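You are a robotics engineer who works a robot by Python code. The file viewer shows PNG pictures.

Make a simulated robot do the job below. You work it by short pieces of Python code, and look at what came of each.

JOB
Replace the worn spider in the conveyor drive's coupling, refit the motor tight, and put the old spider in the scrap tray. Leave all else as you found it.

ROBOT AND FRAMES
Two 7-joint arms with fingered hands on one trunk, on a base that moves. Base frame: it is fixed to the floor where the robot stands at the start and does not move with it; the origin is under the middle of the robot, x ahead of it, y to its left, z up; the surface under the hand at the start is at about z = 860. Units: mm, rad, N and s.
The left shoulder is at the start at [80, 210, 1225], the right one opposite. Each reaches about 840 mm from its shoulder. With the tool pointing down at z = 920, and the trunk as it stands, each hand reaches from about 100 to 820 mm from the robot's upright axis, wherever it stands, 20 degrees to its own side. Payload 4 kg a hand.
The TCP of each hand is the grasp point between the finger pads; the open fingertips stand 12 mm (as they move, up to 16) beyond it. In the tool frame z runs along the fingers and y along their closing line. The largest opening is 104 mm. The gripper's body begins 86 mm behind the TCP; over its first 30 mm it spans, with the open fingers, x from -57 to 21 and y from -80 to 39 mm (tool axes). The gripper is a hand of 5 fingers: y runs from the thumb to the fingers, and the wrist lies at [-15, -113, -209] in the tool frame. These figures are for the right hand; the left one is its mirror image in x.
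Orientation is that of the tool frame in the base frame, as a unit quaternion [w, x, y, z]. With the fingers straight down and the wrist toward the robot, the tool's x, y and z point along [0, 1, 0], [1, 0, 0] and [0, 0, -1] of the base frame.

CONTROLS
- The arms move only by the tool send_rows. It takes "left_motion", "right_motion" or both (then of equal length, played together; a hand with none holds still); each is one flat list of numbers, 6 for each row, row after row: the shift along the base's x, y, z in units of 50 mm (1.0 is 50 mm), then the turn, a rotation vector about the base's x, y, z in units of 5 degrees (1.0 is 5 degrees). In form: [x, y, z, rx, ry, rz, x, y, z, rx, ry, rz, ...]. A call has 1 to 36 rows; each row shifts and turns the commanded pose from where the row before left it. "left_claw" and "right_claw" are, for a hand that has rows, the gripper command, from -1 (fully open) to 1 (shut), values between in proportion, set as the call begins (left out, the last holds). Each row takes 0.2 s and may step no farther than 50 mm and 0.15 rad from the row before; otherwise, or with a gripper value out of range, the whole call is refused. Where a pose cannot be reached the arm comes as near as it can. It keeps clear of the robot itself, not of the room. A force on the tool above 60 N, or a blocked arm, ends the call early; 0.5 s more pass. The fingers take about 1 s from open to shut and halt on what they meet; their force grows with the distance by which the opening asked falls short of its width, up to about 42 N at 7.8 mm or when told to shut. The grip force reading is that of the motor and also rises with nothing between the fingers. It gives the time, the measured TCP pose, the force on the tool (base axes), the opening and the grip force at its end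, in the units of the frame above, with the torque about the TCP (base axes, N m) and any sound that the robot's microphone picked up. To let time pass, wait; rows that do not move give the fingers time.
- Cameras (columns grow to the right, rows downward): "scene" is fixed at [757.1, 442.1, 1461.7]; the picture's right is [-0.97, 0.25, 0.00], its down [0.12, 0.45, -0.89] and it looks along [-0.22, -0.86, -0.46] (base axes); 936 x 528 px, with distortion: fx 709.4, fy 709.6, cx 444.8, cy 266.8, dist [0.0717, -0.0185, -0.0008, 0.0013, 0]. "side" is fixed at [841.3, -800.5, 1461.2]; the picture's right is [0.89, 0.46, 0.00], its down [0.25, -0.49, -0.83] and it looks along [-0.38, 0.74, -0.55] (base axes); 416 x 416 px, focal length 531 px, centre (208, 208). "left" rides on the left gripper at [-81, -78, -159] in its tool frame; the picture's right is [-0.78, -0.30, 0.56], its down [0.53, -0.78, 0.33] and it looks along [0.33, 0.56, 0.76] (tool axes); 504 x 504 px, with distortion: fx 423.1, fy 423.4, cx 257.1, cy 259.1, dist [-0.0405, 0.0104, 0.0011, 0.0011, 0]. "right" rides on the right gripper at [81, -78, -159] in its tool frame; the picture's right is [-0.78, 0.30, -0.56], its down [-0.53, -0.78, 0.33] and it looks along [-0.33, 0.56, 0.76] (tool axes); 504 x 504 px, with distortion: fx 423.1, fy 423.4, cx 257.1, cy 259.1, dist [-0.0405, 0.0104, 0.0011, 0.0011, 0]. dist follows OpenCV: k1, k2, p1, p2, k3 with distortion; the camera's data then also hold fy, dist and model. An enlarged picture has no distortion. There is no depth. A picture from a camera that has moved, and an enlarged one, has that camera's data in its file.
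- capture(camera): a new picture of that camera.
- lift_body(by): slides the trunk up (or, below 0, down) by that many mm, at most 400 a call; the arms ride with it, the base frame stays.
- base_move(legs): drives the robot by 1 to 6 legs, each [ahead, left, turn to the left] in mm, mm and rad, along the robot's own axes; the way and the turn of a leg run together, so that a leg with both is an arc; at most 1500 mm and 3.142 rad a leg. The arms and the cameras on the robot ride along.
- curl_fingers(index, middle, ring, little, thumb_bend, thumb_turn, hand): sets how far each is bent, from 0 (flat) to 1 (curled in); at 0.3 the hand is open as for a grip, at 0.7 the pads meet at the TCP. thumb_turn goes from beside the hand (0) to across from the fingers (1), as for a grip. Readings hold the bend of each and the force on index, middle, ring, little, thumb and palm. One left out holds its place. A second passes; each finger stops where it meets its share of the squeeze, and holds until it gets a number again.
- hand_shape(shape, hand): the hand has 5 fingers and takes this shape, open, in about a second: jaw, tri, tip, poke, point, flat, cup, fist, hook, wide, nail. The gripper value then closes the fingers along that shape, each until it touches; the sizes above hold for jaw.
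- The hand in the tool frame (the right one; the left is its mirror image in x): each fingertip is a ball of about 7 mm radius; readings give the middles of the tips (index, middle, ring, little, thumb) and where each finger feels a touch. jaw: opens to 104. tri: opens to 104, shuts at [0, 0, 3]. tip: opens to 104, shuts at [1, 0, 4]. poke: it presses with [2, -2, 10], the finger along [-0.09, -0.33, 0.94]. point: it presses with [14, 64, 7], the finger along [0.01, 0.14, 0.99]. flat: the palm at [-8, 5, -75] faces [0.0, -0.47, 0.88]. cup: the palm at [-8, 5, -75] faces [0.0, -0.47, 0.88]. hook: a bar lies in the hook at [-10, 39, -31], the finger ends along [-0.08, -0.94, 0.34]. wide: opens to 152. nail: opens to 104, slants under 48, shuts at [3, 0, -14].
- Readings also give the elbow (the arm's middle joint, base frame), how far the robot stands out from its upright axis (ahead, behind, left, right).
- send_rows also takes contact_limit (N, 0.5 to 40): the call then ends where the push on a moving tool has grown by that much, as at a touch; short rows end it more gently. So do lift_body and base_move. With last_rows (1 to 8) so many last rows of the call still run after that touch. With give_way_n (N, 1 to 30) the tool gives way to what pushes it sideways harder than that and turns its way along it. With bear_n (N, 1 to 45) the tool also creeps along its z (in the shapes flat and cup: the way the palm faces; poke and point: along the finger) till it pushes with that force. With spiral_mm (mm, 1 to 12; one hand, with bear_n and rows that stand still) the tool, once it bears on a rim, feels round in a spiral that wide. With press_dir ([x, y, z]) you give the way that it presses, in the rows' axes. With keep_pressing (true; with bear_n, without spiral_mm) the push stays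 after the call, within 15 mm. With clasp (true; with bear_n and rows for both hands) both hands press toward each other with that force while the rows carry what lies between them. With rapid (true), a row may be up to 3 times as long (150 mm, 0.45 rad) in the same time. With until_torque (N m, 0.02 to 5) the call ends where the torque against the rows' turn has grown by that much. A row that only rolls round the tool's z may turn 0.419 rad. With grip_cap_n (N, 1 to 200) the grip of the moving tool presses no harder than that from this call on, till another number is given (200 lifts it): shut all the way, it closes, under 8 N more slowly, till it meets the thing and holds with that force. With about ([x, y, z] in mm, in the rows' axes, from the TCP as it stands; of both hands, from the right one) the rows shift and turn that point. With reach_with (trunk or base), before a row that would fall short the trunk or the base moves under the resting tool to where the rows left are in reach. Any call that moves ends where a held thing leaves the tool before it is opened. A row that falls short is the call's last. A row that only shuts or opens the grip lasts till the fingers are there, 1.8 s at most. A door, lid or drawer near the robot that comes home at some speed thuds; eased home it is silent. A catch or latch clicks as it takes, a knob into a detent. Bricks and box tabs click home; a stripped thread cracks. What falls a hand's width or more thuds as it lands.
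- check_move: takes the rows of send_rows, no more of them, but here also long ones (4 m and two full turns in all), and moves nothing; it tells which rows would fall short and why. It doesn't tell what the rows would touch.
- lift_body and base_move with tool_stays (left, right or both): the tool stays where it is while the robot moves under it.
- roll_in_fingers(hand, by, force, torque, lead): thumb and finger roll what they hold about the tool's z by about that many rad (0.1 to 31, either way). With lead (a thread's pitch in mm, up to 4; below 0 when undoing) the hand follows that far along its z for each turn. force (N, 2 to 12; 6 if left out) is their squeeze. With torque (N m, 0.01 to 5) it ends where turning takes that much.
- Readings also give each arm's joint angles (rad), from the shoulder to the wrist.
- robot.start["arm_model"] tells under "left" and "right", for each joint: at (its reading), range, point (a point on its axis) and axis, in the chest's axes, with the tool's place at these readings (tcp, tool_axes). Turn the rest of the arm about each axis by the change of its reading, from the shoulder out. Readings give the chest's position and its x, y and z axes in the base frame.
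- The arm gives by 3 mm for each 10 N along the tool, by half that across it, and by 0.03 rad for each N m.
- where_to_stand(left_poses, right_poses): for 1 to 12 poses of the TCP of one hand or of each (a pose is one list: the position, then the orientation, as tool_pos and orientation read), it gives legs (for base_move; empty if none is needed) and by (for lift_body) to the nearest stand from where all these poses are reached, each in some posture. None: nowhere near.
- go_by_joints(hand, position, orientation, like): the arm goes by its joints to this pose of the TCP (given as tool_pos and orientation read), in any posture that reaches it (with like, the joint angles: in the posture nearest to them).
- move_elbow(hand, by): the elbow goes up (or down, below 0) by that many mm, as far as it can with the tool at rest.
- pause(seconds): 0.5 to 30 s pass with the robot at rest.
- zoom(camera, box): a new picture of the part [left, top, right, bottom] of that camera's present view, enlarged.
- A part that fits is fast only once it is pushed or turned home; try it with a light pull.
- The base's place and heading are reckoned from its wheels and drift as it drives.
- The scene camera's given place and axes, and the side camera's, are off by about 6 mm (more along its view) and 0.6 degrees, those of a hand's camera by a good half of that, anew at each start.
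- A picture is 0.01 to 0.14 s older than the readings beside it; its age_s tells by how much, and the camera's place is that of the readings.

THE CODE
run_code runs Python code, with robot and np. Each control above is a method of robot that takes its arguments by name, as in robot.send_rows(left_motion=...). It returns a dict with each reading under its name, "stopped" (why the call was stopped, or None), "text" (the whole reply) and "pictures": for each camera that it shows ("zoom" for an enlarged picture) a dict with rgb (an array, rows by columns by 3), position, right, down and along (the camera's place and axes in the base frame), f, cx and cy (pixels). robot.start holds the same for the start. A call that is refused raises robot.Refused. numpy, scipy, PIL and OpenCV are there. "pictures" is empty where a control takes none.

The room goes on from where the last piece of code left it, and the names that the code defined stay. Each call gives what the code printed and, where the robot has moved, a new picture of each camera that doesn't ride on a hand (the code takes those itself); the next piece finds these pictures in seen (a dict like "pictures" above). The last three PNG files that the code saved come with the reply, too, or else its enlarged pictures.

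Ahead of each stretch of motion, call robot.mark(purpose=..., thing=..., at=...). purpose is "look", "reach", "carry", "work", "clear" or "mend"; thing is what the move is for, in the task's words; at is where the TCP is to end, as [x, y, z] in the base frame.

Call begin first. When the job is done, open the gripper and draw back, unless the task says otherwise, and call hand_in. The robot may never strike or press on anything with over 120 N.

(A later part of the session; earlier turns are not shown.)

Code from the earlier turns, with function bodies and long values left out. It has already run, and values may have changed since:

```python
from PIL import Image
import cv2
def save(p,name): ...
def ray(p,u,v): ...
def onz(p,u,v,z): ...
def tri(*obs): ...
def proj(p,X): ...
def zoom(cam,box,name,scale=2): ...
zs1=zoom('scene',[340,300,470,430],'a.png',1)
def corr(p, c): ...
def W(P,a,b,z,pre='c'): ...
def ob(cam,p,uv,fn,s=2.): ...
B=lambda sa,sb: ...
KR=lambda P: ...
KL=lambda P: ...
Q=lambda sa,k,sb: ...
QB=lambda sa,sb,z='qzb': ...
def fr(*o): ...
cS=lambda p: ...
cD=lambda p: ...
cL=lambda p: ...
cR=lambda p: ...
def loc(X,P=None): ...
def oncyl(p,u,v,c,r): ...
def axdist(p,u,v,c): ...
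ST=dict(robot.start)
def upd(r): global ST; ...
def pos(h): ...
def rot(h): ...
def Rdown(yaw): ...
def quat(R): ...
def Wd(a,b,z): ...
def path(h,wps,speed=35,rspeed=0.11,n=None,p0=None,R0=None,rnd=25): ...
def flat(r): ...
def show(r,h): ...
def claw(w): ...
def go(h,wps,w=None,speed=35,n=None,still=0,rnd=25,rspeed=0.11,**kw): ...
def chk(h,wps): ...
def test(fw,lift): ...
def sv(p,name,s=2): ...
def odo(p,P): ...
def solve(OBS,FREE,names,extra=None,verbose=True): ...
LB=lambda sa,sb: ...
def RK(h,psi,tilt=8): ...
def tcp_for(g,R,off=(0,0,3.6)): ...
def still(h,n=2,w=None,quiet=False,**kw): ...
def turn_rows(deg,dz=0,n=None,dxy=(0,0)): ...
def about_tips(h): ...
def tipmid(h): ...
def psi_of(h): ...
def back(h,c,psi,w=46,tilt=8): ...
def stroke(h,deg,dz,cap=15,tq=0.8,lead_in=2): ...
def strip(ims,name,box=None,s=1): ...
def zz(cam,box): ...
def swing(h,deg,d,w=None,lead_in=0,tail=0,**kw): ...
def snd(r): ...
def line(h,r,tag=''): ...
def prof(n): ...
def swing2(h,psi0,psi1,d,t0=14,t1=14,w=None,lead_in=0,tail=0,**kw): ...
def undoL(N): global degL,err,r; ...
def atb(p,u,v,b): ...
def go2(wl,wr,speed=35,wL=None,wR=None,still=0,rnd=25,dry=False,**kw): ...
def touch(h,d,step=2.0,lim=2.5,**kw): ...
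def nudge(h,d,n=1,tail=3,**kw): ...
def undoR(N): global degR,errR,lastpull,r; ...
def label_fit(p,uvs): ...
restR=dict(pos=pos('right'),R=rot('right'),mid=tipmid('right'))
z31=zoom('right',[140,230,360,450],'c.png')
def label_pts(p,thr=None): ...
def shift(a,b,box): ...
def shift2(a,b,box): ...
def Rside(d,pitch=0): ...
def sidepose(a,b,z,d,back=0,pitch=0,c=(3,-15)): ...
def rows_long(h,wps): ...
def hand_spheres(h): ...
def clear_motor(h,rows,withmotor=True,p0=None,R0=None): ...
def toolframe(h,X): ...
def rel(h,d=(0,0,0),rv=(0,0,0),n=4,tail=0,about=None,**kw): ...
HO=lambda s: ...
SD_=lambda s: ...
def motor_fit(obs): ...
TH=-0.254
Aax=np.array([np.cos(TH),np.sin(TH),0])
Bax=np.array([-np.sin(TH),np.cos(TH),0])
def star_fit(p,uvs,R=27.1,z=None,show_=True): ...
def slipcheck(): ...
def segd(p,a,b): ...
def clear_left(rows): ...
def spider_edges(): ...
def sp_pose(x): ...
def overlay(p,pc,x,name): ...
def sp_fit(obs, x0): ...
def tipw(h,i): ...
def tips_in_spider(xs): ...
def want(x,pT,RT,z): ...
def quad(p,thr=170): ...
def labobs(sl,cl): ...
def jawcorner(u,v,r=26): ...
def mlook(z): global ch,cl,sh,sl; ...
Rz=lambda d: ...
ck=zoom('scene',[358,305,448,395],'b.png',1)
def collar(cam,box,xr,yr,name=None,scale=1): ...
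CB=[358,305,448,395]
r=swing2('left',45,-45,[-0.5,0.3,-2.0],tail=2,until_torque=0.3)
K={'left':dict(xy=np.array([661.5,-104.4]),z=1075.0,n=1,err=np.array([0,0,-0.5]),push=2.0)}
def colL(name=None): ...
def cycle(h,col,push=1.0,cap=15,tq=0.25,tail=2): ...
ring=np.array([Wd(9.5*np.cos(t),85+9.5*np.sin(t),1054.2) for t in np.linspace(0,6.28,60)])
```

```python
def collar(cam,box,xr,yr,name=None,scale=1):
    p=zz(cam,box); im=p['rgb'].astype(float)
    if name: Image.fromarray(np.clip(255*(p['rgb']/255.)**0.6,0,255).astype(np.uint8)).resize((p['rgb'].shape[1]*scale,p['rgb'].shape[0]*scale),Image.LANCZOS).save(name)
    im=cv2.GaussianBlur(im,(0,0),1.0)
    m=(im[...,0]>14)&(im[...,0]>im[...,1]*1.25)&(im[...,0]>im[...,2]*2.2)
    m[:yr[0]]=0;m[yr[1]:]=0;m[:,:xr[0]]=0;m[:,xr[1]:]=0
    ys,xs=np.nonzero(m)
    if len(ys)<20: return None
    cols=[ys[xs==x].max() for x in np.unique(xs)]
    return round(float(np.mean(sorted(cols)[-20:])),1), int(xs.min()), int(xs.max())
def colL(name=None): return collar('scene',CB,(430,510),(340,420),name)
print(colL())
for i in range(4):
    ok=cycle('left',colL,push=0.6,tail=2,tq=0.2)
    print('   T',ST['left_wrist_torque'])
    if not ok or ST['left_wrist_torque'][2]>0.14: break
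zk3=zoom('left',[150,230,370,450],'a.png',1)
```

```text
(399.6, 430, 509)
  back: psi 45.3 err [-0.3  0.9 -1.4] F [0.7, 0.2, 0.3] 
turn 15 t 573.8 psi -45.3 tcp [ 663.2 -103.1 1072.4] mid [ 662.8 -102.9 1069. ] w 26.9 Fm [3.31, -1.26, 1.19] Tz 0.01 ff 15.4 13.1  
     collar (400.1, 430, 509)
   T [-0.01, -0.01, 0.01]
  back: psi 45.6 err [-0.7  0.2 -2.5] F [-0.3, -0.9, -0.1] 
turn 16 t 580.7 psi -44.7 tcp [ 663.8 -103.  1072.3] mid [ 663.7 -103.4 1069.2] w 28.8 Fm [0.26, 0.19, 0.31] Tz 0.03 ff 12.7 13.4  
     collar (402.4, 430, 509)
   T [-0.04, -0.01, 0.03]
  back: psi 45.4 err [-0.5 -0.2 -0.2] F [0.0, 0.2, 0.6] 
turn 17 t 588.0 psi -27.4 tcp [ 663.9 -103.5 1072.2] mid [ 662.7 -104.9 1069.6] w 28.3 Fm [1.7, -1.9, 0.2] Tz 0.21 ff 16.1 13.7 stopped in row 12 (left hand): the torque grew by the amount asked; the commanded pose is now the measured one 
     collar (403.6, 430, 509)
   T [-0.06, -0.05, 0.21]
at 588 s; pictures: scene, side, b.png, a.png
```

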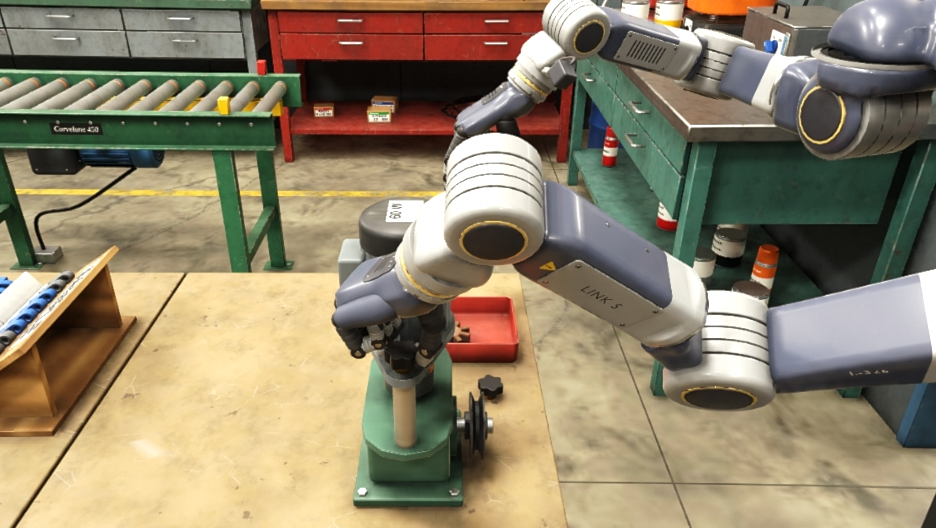

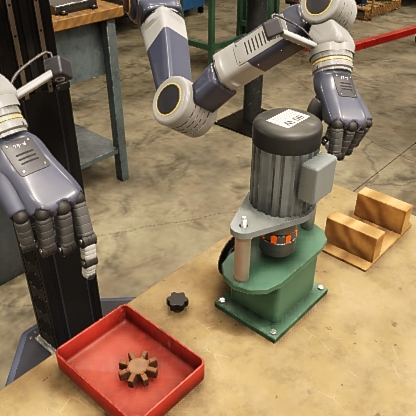

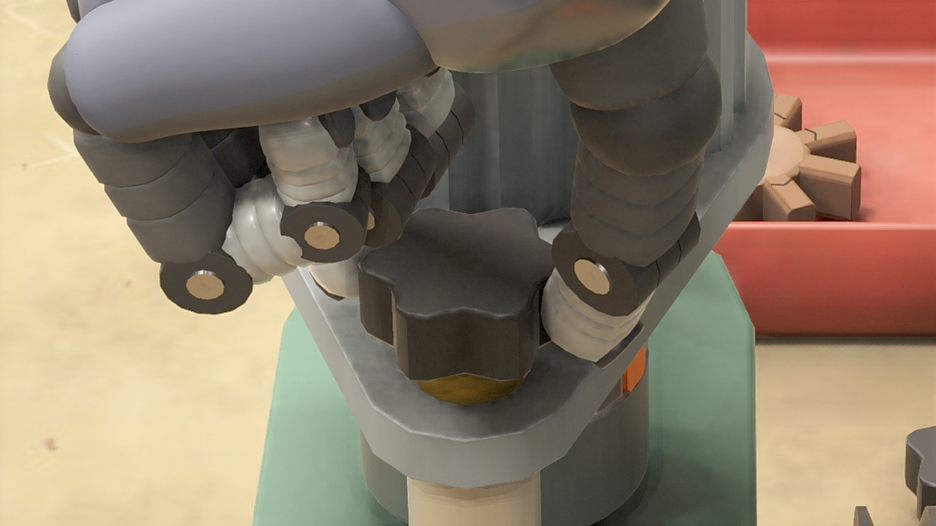

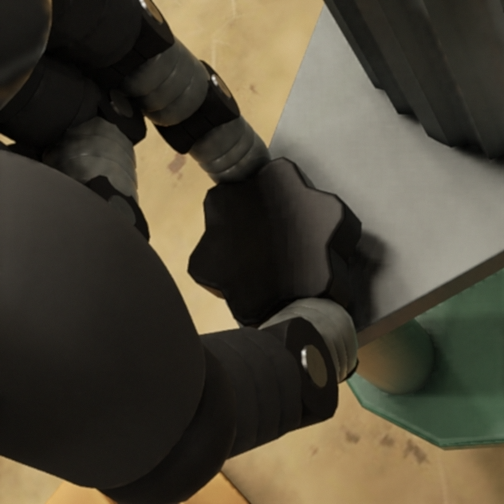

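```python
def star(cam,box,seed=None):
    return zz(cam,box)
def tighten(h,deg,step,tq,cap,lead=2,tail=2):
    n=int(round(deg/step)); rows=np.r_[np.zeros((lead,6)),np.tile([0,0,0,0,0,-step/5],(n,1)),np.zeros((tail,6))]
    r=upd(robot.send_rows(**{h+'_motion':flat(rows),h+'_claw':1.0},about=about_tips(h),grip_cap_n=cap,until_torque=tq)); line(h,r,'tighten'); print('   T',ST[h+'_wrist_torque'],'tips',ST[h+'_fingertips'][0],ST[h+'_fingertips'][4],'g',ST[h+'_grasp_force']); return r
def gam(p,name,s=1): Image.fromarray(np.clip(255*(p['rgb']/255.)**0.55,0,255).astype(np.uint8)).resize((p['rgb'].shape[1]*s,p['rgb'].shape[0]*s),Image.LANCZOS).save(name)
KB=[378,332,428,382]
t0=zz('scene',KB); gam(t0,'a.png')
r=tighten('left',14,2,0.28,32)
t1=zz('scene',KB); gam(t1,'b.png')
gam(zz('left',[150,230,370,450]),'c.png')
```

```text
tighten t 591.6 psi -40.6 tcp [ 663.9 -103.4 1072.3] mid [ 662.9 -104.6 1069.3] w 24.6 Fm [-1.32, 0.31, 0.04] Tz 0.39 ff 29.8 31.4  
   T [0.0, -0.02, 0.39] tips [0.3, 21.1, 3.6] [-1.7, -20.3, 2.9] g 32.1
at 592 s; pictures: scene, side, a.png, b.png, c.png
```

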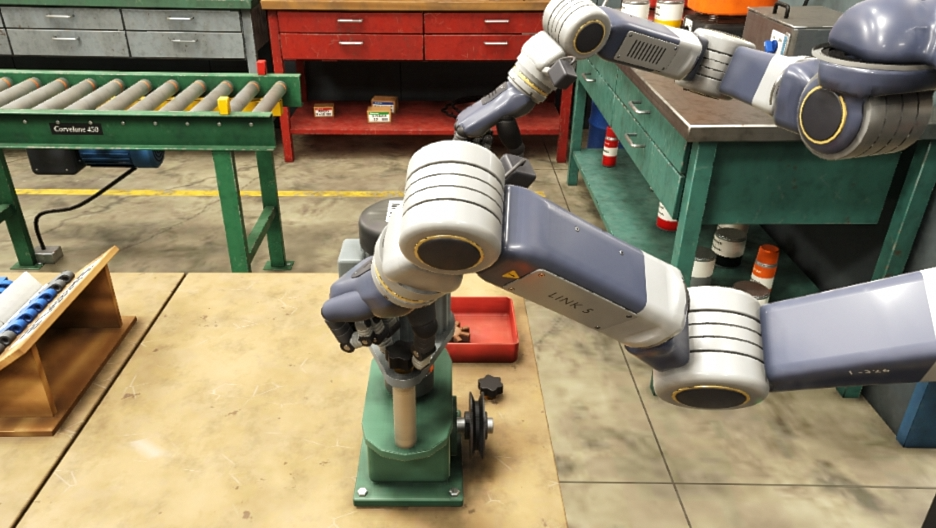

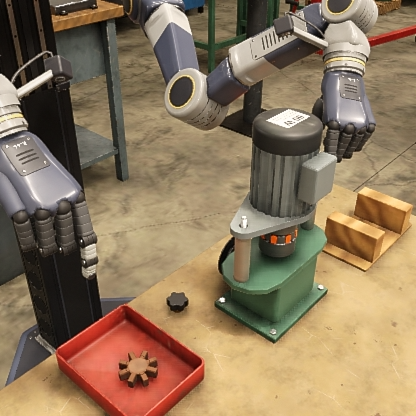

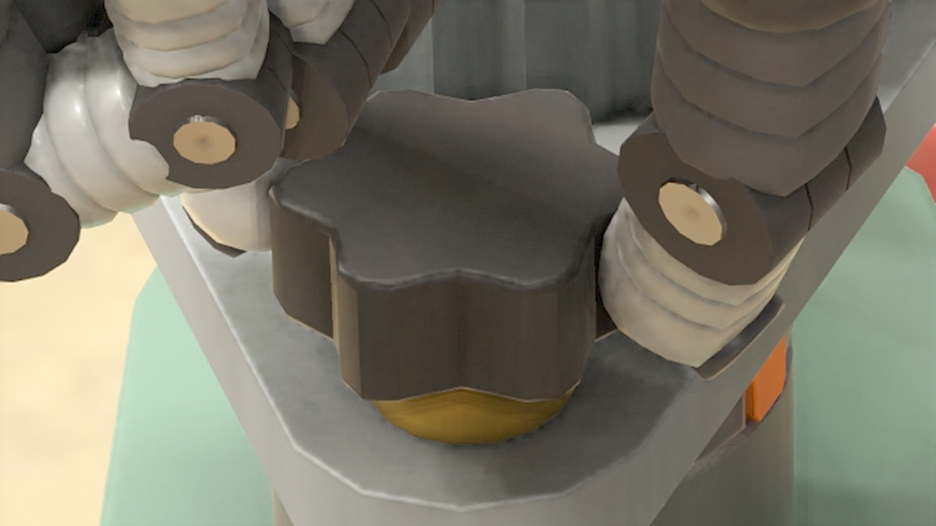

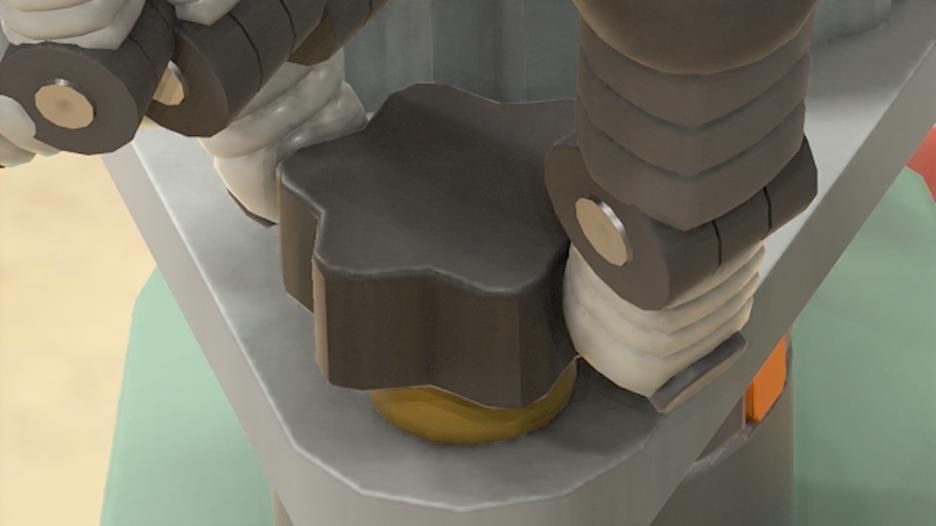

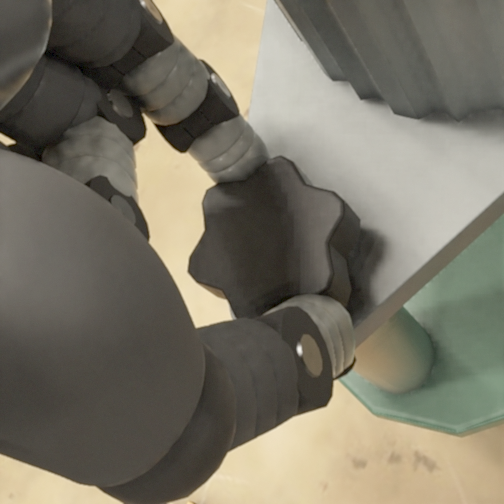

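```python
rows=np.tile([0,0,0,0,0,-2/5],(8,1)); print(clear_motor('left',rows)); print(robot.check_move(left_motion=flat(rows))['text'])
names=[k for k,v in globals().items() if isinstance(v,dict) and 'rgb' in v]; print(names)
```

```text
[(8, 'stud'), (8, 'stud'), (8, 'stud'), (7, 'motor'), (5, 'motor'), (4, 'motor'), (2, 'motor'), (0, 'motor')]
every row is in reach
left fingertips at the last pose, as now bent (base frame): [[669.0, -123.0, 1069.0], [683.0, -94.0, 1129.0], [700.0, -87.0, 1130.0], [712.0, -82.0, 1132.0], [655.0, -85.0, 1071.0]]
['p', 'p0left', 'p0right', 'zl', 'zr', 'S', 'D', 'zs1', 'zs2', 'zs3', 'zs4', 'zs5', 'zs6', 'zs7', 'zs8', 'zs9', 'c0', 'z', 'pl1', 'pr1', 'z10', 'z11', 'z12', 'z13', 'z14', 'z15', 'z16', 'z17', 'z18', 'z19', 'z20', 't0', 'z21', 'z22', 'z23', 'z24', 'z25', 'z26', 'pl3', 'z27', 'z28', 'z29', 'z30', 'z31', 'z32', 'z33', 'z34', 'z35', 'za', 'zb', 'zd', 'cl', 'pl4', 'z36', 'z37', 'g0', 'g1', 'g2', 'g3', 'g4', 'd_', 's_', 'g5', 'z40', 'z41', 'z42', 'z43', 'g6', 'z44', 'z45', 'z46', 'z47', 'z48', 'z49', 'z50', 'c1', 'z51', 'z52', 'z53', 'pr', 'ps', 'pd', 'ps0', 'pd0', 'a', 's0', 's1', 'sl', 'sh', 'ch', 'zk', 'zk2', 'ck', 'zk3', 't1']
at 592 s; pictures: scene, side
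```

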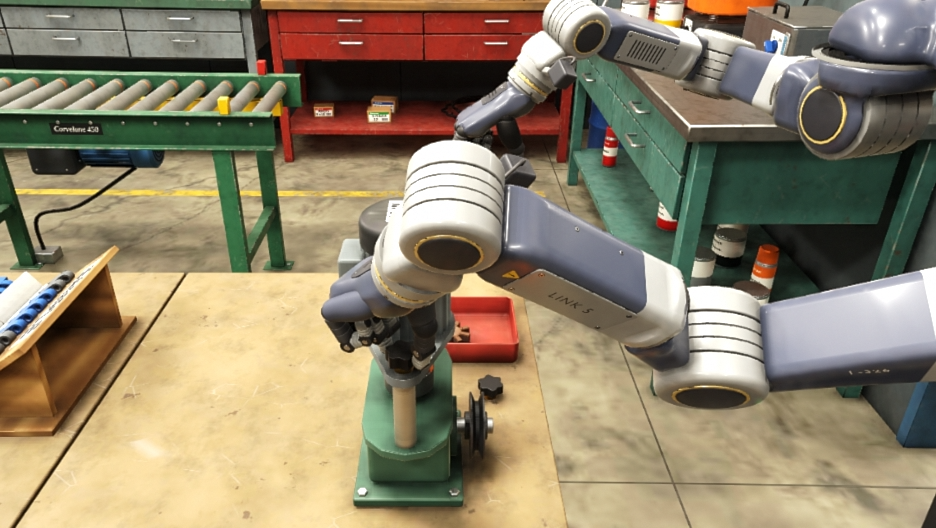

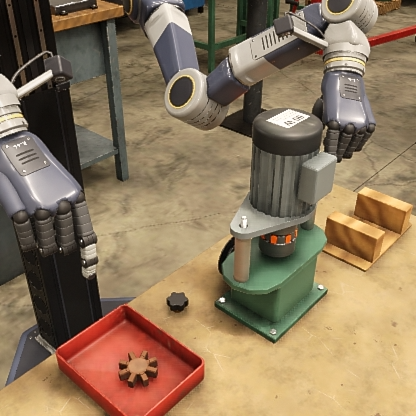

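```python
r=tighten('left',10,2,0.18,40,lead=1,tail=2)
t2=zz('scene',KB); gam(t2,'b.png')
gam(zz('left',[150,230,370,450]),'c.png')
```

```text
tighten t 593.3 psi -51.0 tcp [ 658.2 -102.9 1072.9] mid [ 657.9 -105.3 1070.4] w 29.1 Fm [-13.06, 0.38, 0.17] Tz 0.33 ff 26.7 35.5  
   T [0.01, 0.02, 0.33] tips [-2.4, 22.2, 3.5] [1.1, -18.0, 1.9] g 40.3
at 593 s; pictures: scene, side, b.png, c.png
```

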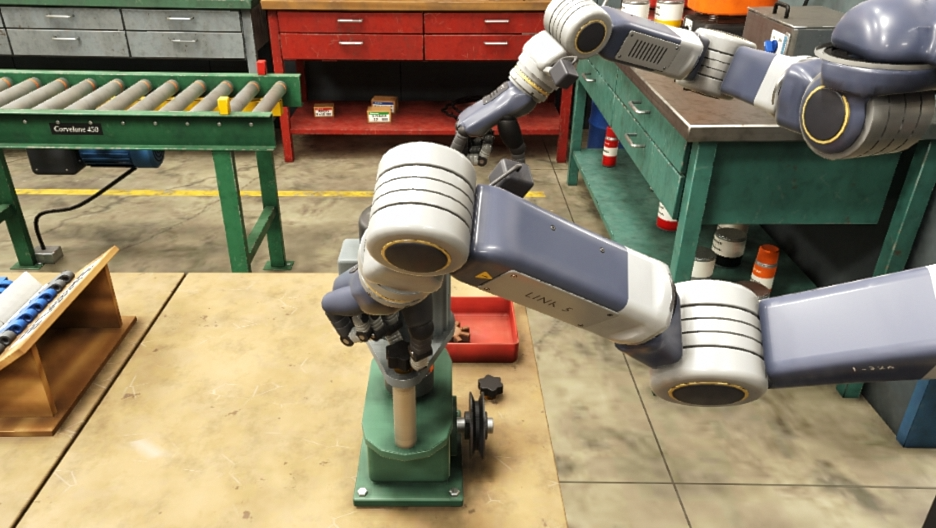

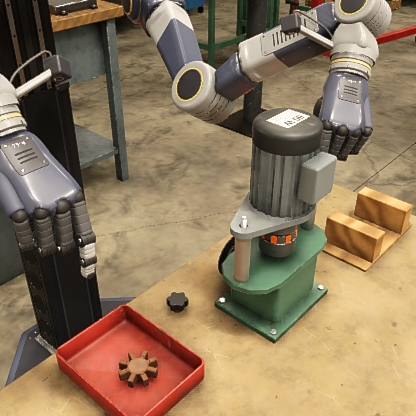

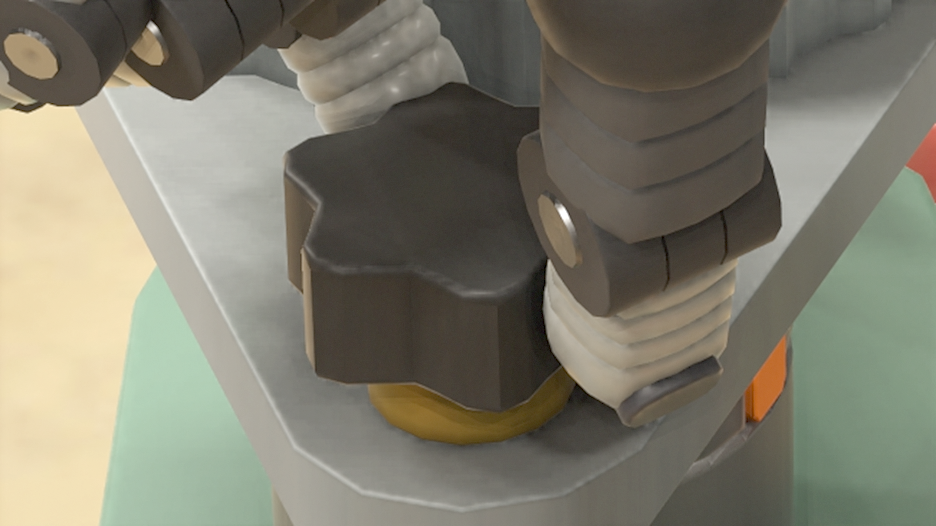

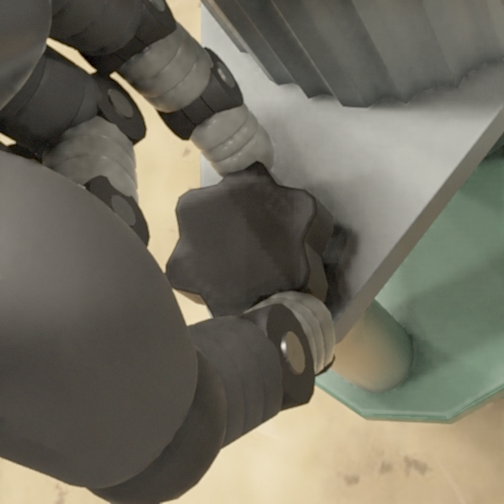

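```python
tiles=[]
for n in ['zs1','zs2','zs3','zs4','zs5','zs6','zs7','zs8','zs9','z10','z11','z12','z13','z14','z15','z16','z17','z18','z19','z20','z21','z22','z23','z25','z26','z27','z28','z29','z30','za']:
    p=globals()[n]; im=Image.fromarray(p['rgb']); im.thumbnail((300,220)); t=Image.new('RGB',(300,220)); t.paste(im)
    a=np.array(t); cv2.putText(a,n+' f%d'%p['f'],(4,18),0,0.6,(0,255,255),2); tiles.append(a)
Image.fromarray(np.vstack([np.hstack(tiles[i:i+5]) for i in range(0,30,5)])).save('a.png')
```

```text
at 593 s; pictures: a.png
```

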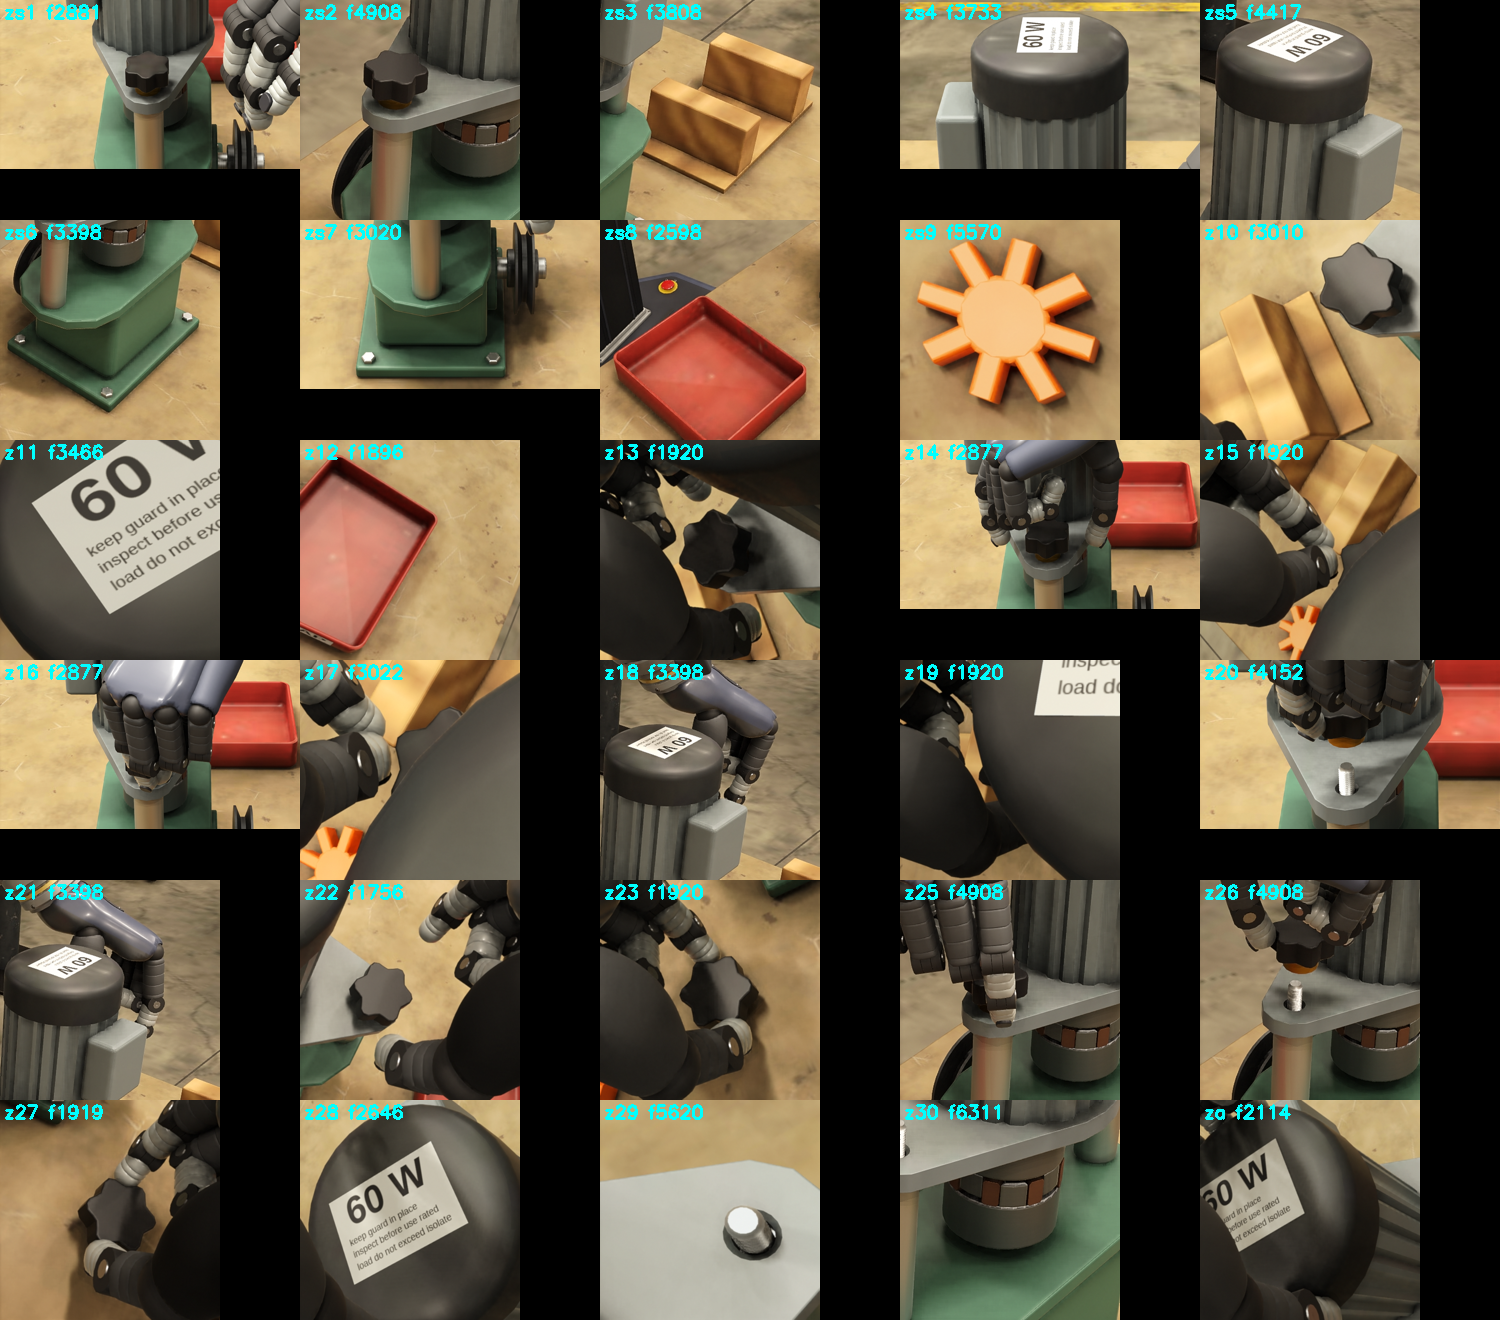

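```python
robot.mark(purpose='clear',thing='left star knob',at=[float(v) for v in Wd(-60,200,1130)])
r=still('left',2,w=44); line('left',r)
t3=zz('scene',KB); gam(t3,'b.png')
def warp(src,dst):
    def KR(p):
        A=np.stack([p['right'],p['down'],p['along']],0).astype(float)
        return np.array([[p['f'],0,p['cx']],[0,p.get('fy',p['f']),p['cy']],[0,0,1]])@A
    H=KR(dst)@np.linalg.inv(KR(src)); q=dict(dst); q['rgb']=cv2.warpPerspective(src['rgb'],H,dst['rgb'].shape[1::-1],flags=cv2.INTER_CUBIC); return q
o1=warp(zs1,t3); gam(o1,'a.png')
print(zs1['right'],t3['right'],zs1['cx'],t3['cx'])
```

```text
left pos [ 657.4 -103.8 1072.3] loc [  -5.    84.4 1072.3] yaw -64.8 tilt [-12.86, -5.56] F [-0.7, 0.3, 0.1] T [0.01, 0.0, 0.0] w 43.2 g 0.0
   ff [0.0, 0.0, 0.1, 0.0, 0.0, 0.0] tips [[0.2, 29.0, 4.6], [8.1, -4.7, -47.8], [24.1, -8.2, -56.1], [35.6, -8.1, -63.6], [-0.4, -29.5, 3.3]] q [-0.382, 1.227, 0.658, 1.107, 0.002, -1.943, -0.766]
    clock: 596.1 | left_mean force: [-0.56, 0.07, 0.41] | right_mean force: [0.19, -0.19, 0.16] | left joints allow a turn about the tool's z of: [0.873, -2.443] | stopped: None
 t 596.1 psi -50.2 tcp [ 657.4 -103.8 1072.3] mid [ 656.3 -104.  1068.5] w 43.2 Fm [-0.56, 0.07, 0.41] Tz 0.0 ff 0.0 0.0  
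[-1.   0.2  0. ] [-1.   0.2  0. ] 629.3 908.2
at 596 s; pictures: scene, side, b.png, a.png
```

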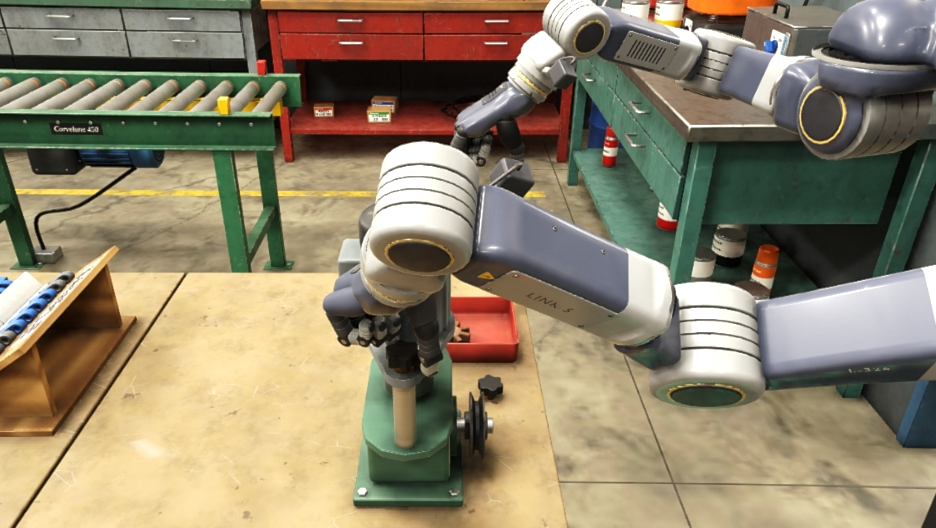

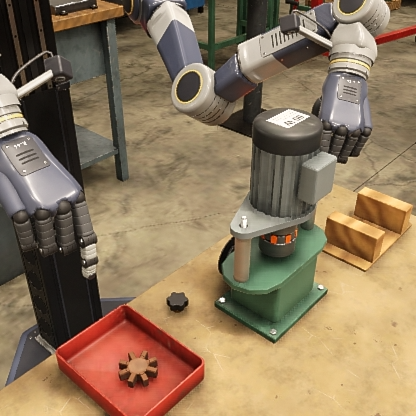

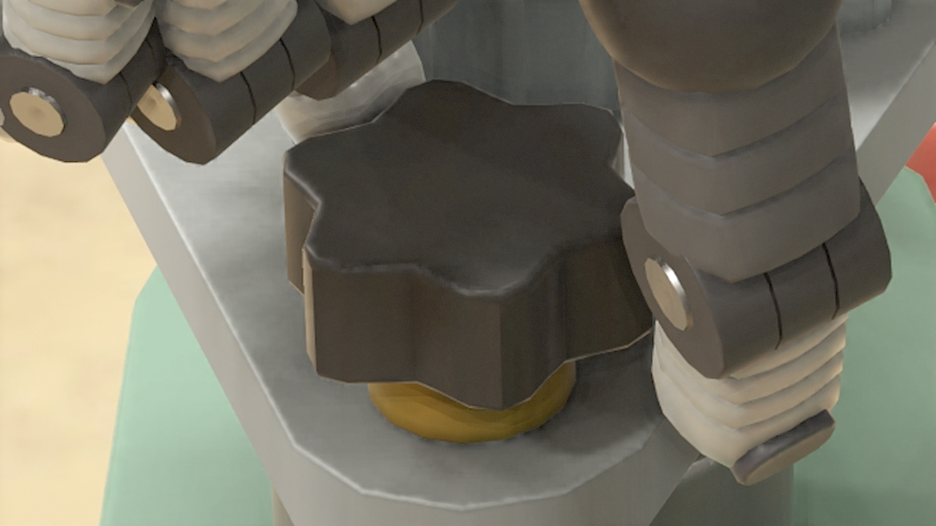

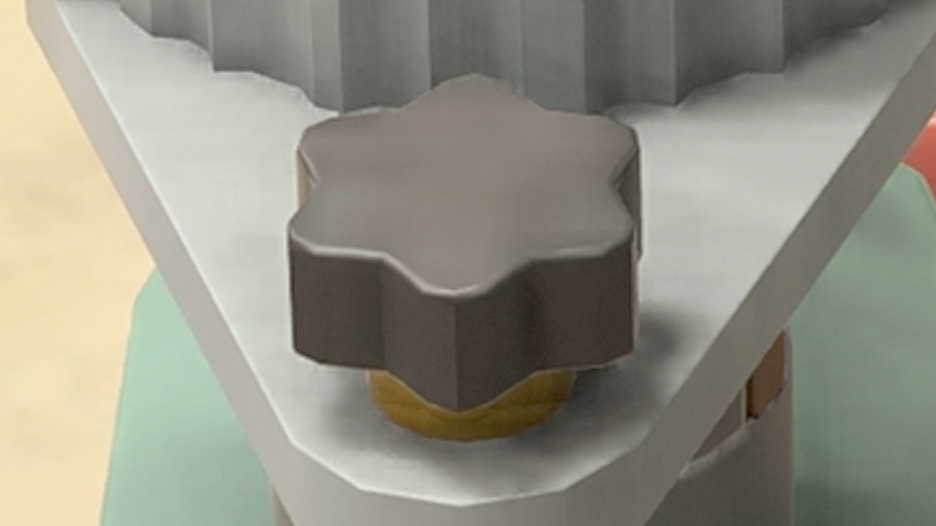

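```python
print(restR)
RR0=RK('right',0,14); gR=np.array([515.7,-272.5,881.0])
pl=pos('left'); PARKL=Wd(-110,270,1110)
wl=[(pl+[0,0,30]+7*Bax+2*Aax,None),(pl+[0,0,42]+60*Bax-10*Aax,RK('left',-35,12)),(PARKL,RK('left',0,5))]
wr=[(Wd(-106,-135,990),RR0),(gR+[0,0,33],RR0)]
n=max(len(path('left',wl,speed=32)),len(path('right',wr,speed=32)))
print(clear_motor('left',path('left',wl,speed=32,n=n,rnd=18))); print(clear_motor('right',path('right',wr,speed=32,n=n,rnd=18)))
go2(wl,wr,speed=32,rnd=18,dry=True)
```

```text
{'pos': array([ 515.6, -272.4,  881. ]), 'R': Rotation.from_matrix(array([[ 0.2,  1. ,  0.1],
                            [ 0.9, -0.2,  0.2],
                            [ 0.2, -0. , -1. ]])), 'mid': array([ 515.9, -271.7,  877.5])}
[(3, 'motor'), (10, 'motor'), (25, 'stud'), (35, 'stud'), (51, 'stud'), (69, 'stud'), (91, 'stud'), (115, 'stud'), (140, 'stud'), (166, 'post'), (183, 'post'), (191, 'post')]
[(197, 'post'), (178, 'post'), (155, 'post'), (132, 'post'), (110, 'plate'), (83, 'plate'), (57, 'plate'), (32, 'plate'), (16, 'plate'), (9, 'plate'), (4, 'plate'), (2, 'plate')]
12 every row is in reach
left fingertips at the last pose, as now bent (base frame): [[637.0, 95.0, 1107.0], [608.0, 115.0, 1158.0], [609.0, 133.0, 1165.0], [612.0, 145.0, 1171.0], [580.0, 111.0, 1107.0]]
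right fingertips at the last pose, as now bent (base frame): [[563.0, -281.0, 910.0], [509.0, -288.0, 959.0], [501.0, -305.0, 962.0], [497.0, -318.0, 966.0], [472.0, -258.0, 911.0]]
at 596 s; pictures: scene, side
```

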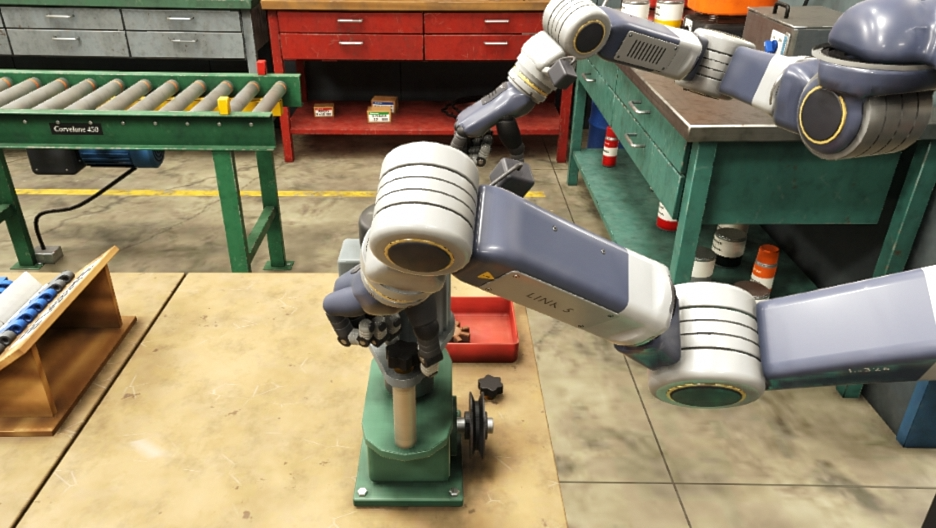

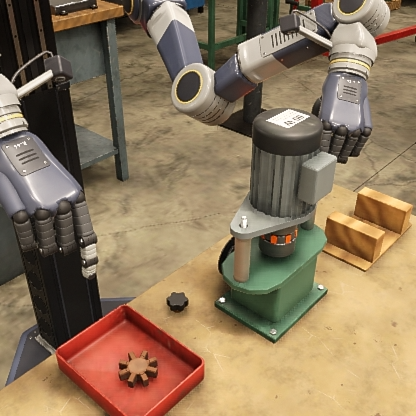

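```python
wl=[(pl+[0,0,27]+2*Bax+3*Aax,None),(pl+[0,0,42]+60*Bax-10*Aax,RK('left',-35,12)),(PARKL,RK('left',0,5))]
robot.mark(purpose='reach',thing='right star knob',at=[float(v) for v in gR])
r=go2(wl,wr,speed=28,rnd=12,wR=48)
z=zoom('right',[140,230,360,450],'a.png',2); Image.fromarray(z31['rgb']).save('b.png')
t4=zz('scene',KB); gam(t4,'c.png')
```

```text
left pos [ 608.6  102.2 1110.2] loc [-104.8  271.1 1110.2] yaw -16.2 tilt [-0.78, -4.31] F [0.6, -0.7, -0.2] T [-0.01, 0.0, 0.01] w 43.1 g 0.1
   ff [0.0, 0.0, 0.0, 0.0, 0.0, 0.0] tips [[0.2, 29.0, 4.6], [8.1, -4.7, -47.8], [25.1, -7.1, -56.3], [36.0, -8.1, -61.7], [-0.4, -29.5, 3.3]] q [-0.578, 1.349, 1.0, 1.899, -0.829, -1.927, -0.909]
right pos [ 518.6 -271.9  915. ] loc [ -96.3 -113.5  915. ] yaw -14.5 tilt [3.26, 13.45] F [0.2, -0.2, -0.6] T [0.0, 0.01, 0.03] w 46.5 g 0.1
   ff [0.0, 0.0, 0.0, 0.0, 0.1, 0.1] tips [[-0.5, 31.7, 4.2], [-7.9, -3.6, -47.2], [-24.5, -7.8, -55.4], [-35.8, -7.7, -61.6], [-0.1, -32.3, 2.9]] q [1.009, 1.117, -1.674, 1.88, 0.703, -1.054, 1.065]
    clock: 599.6 | left joints allow a turn about the tool's z of: [1.222, -2.618] | right joints allow a turn about the tool's z of: [2.269, -3.491] | stopped: None
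at 600 s; pictures: scene, side, a.png, b.png, c.png
```

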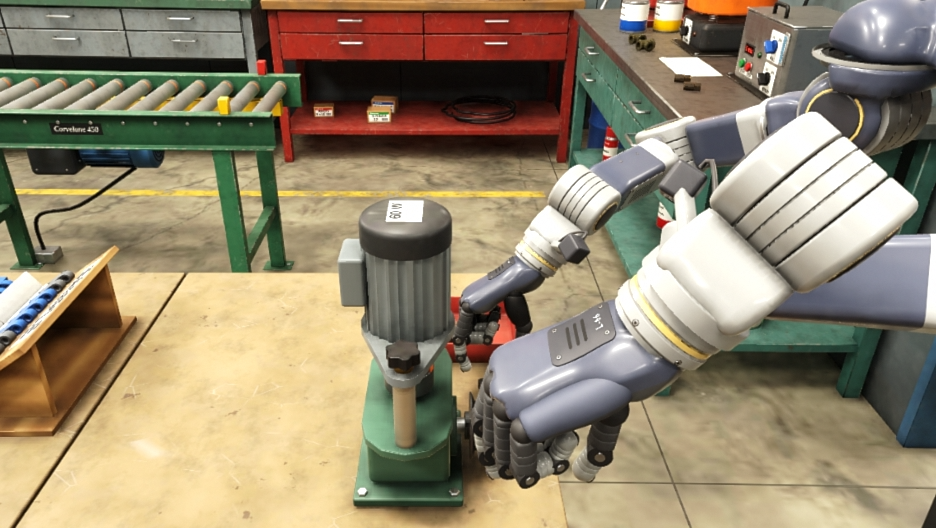

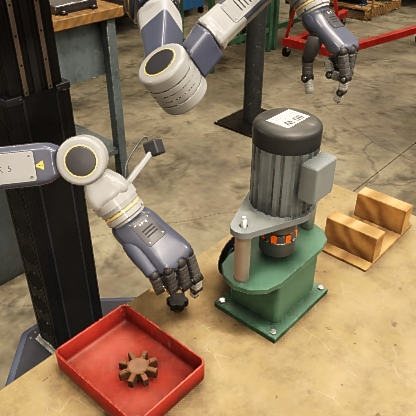

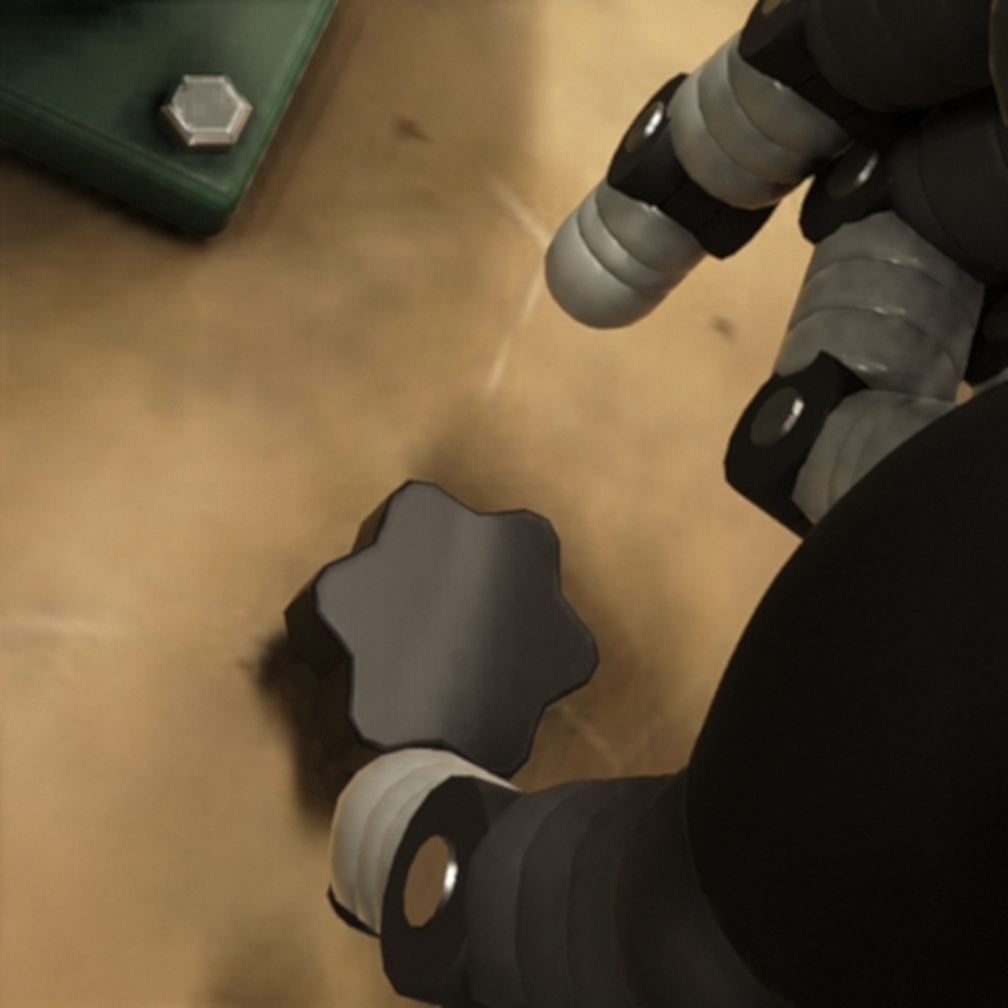

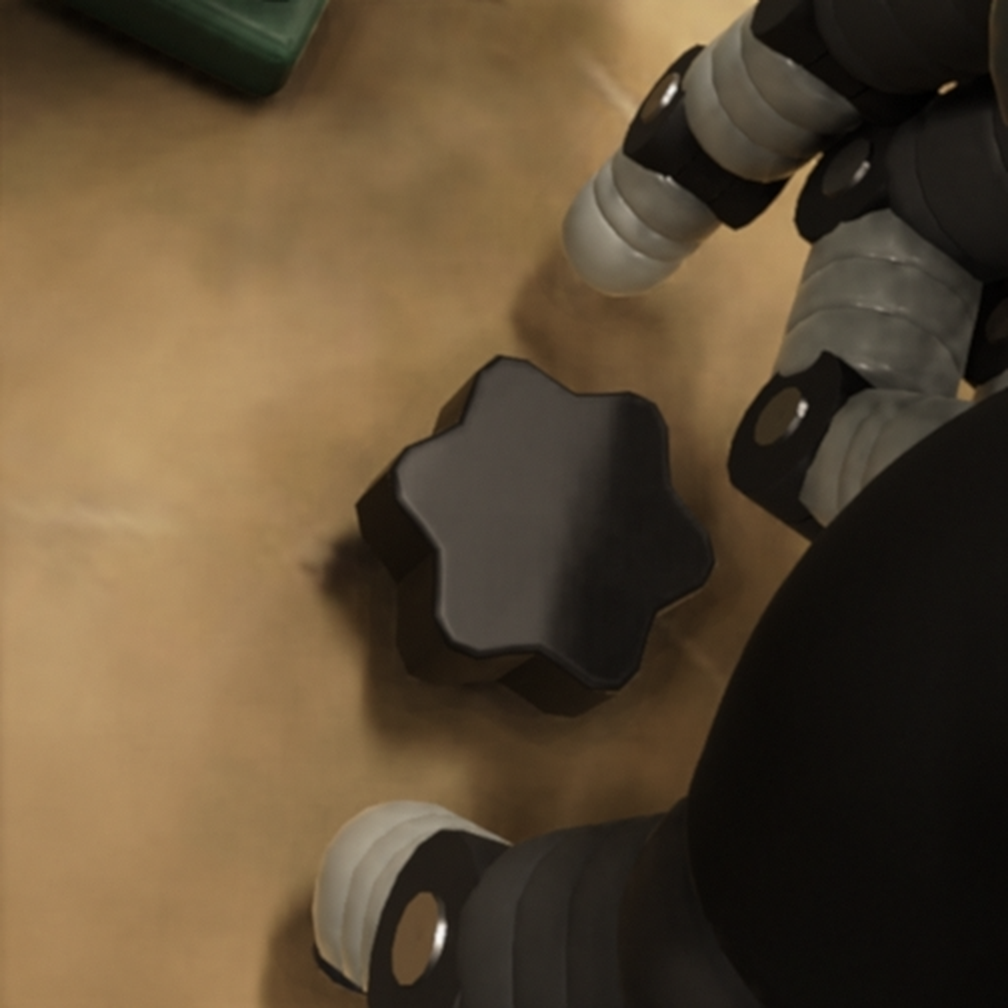

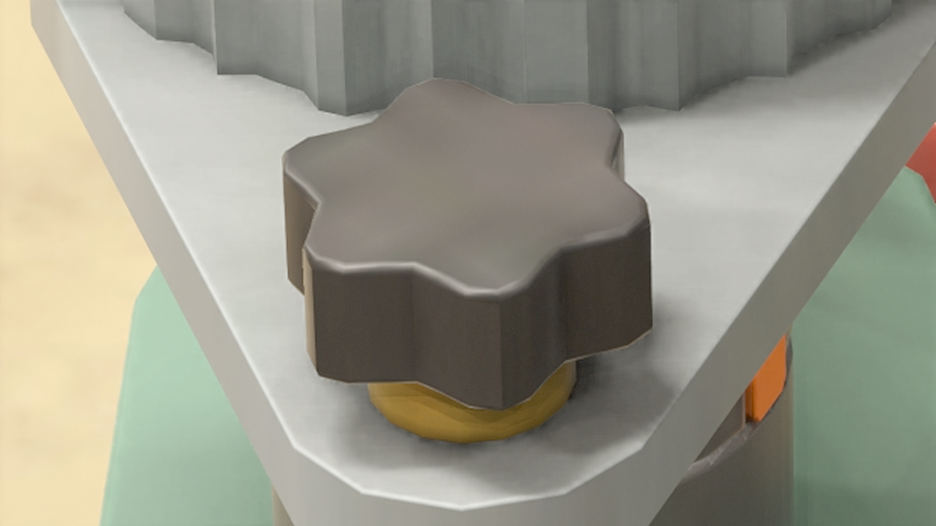

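```python
k1=onz(cR(z),457.2,626.3,883); k0=onz(cR(z31),555,520.5,883)
print(k1,k0,tipmid('right'),pos('right'))
for (u,v) in [(503,357),(652,399),(713,560),(612,689),(454,645),(396,473)]:
    q=onz(cR(z31),u,v,883)-k0; print(np.hypot(*q[:2]).round(1),np.degrees(np.arctan2(q[1],q[0])-TH).round())
tm=np.r_[(k1[:2]+k0[:2]+restR['mid'][:2])/3,876.6]; print(tm)
if np.linalg.norm(k1-k0)<3.5:
    r=go('right',[(pos('right')+tm-tipmid('right'),RR0)],w=44,speed=20,still=1); line('right',r)
    z=zoom('right',[140,230,360,450],'a.png',2)
```

```text
[ 514.7 -274.5  883. ] [ 515.1 -275.4  883. ] [ 518.4 -271.3  911.5] [ 518.6 -271.9  915. ]
17.3 38.0
17.8 -19.0
17.2 -78.0
16.9 -141.0
16.5 161.0
16.7 99.0
[ 515.2 -273.9  876.6]
right pos [ 514.7 -273.6  879.8] loc [ -99.7 -116.2  879.8] yaw -14.3 tilt [3.62, 13.32] F [-0.3, 0.1, 0.1] T [0.01, -0.02, -0.01] w 42.1 g 0.1
   ff [0.1, 0.0, 0.0, 0.0, 0.1, 0.0] tips [[0.3, 29.4, 3.6], [-9.0, -4.2, -47.3], [-24.5, -7.8, -55.4], [-35.8, -7.7, -61.6], [0.1, -28.8, 2.8]] q [1.047, 1.051, -1.759, 1.841, 0.613, -0.972, 1.063]
    clock: 600.9 | right joints allow a turn about the tool's z of: [2.269, -0.524] | stopped: None
 t 600.9 psi 0.2 tcp [ 514.7 -273.6  879.8] mid [ 515.2 -272.7  876.7] w 42.1 Fm [-0.3, 0.1, 0.1] Tz -0.01 ff 0.1 0.1
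at 601 s; pictures: scene, side, a.png
```

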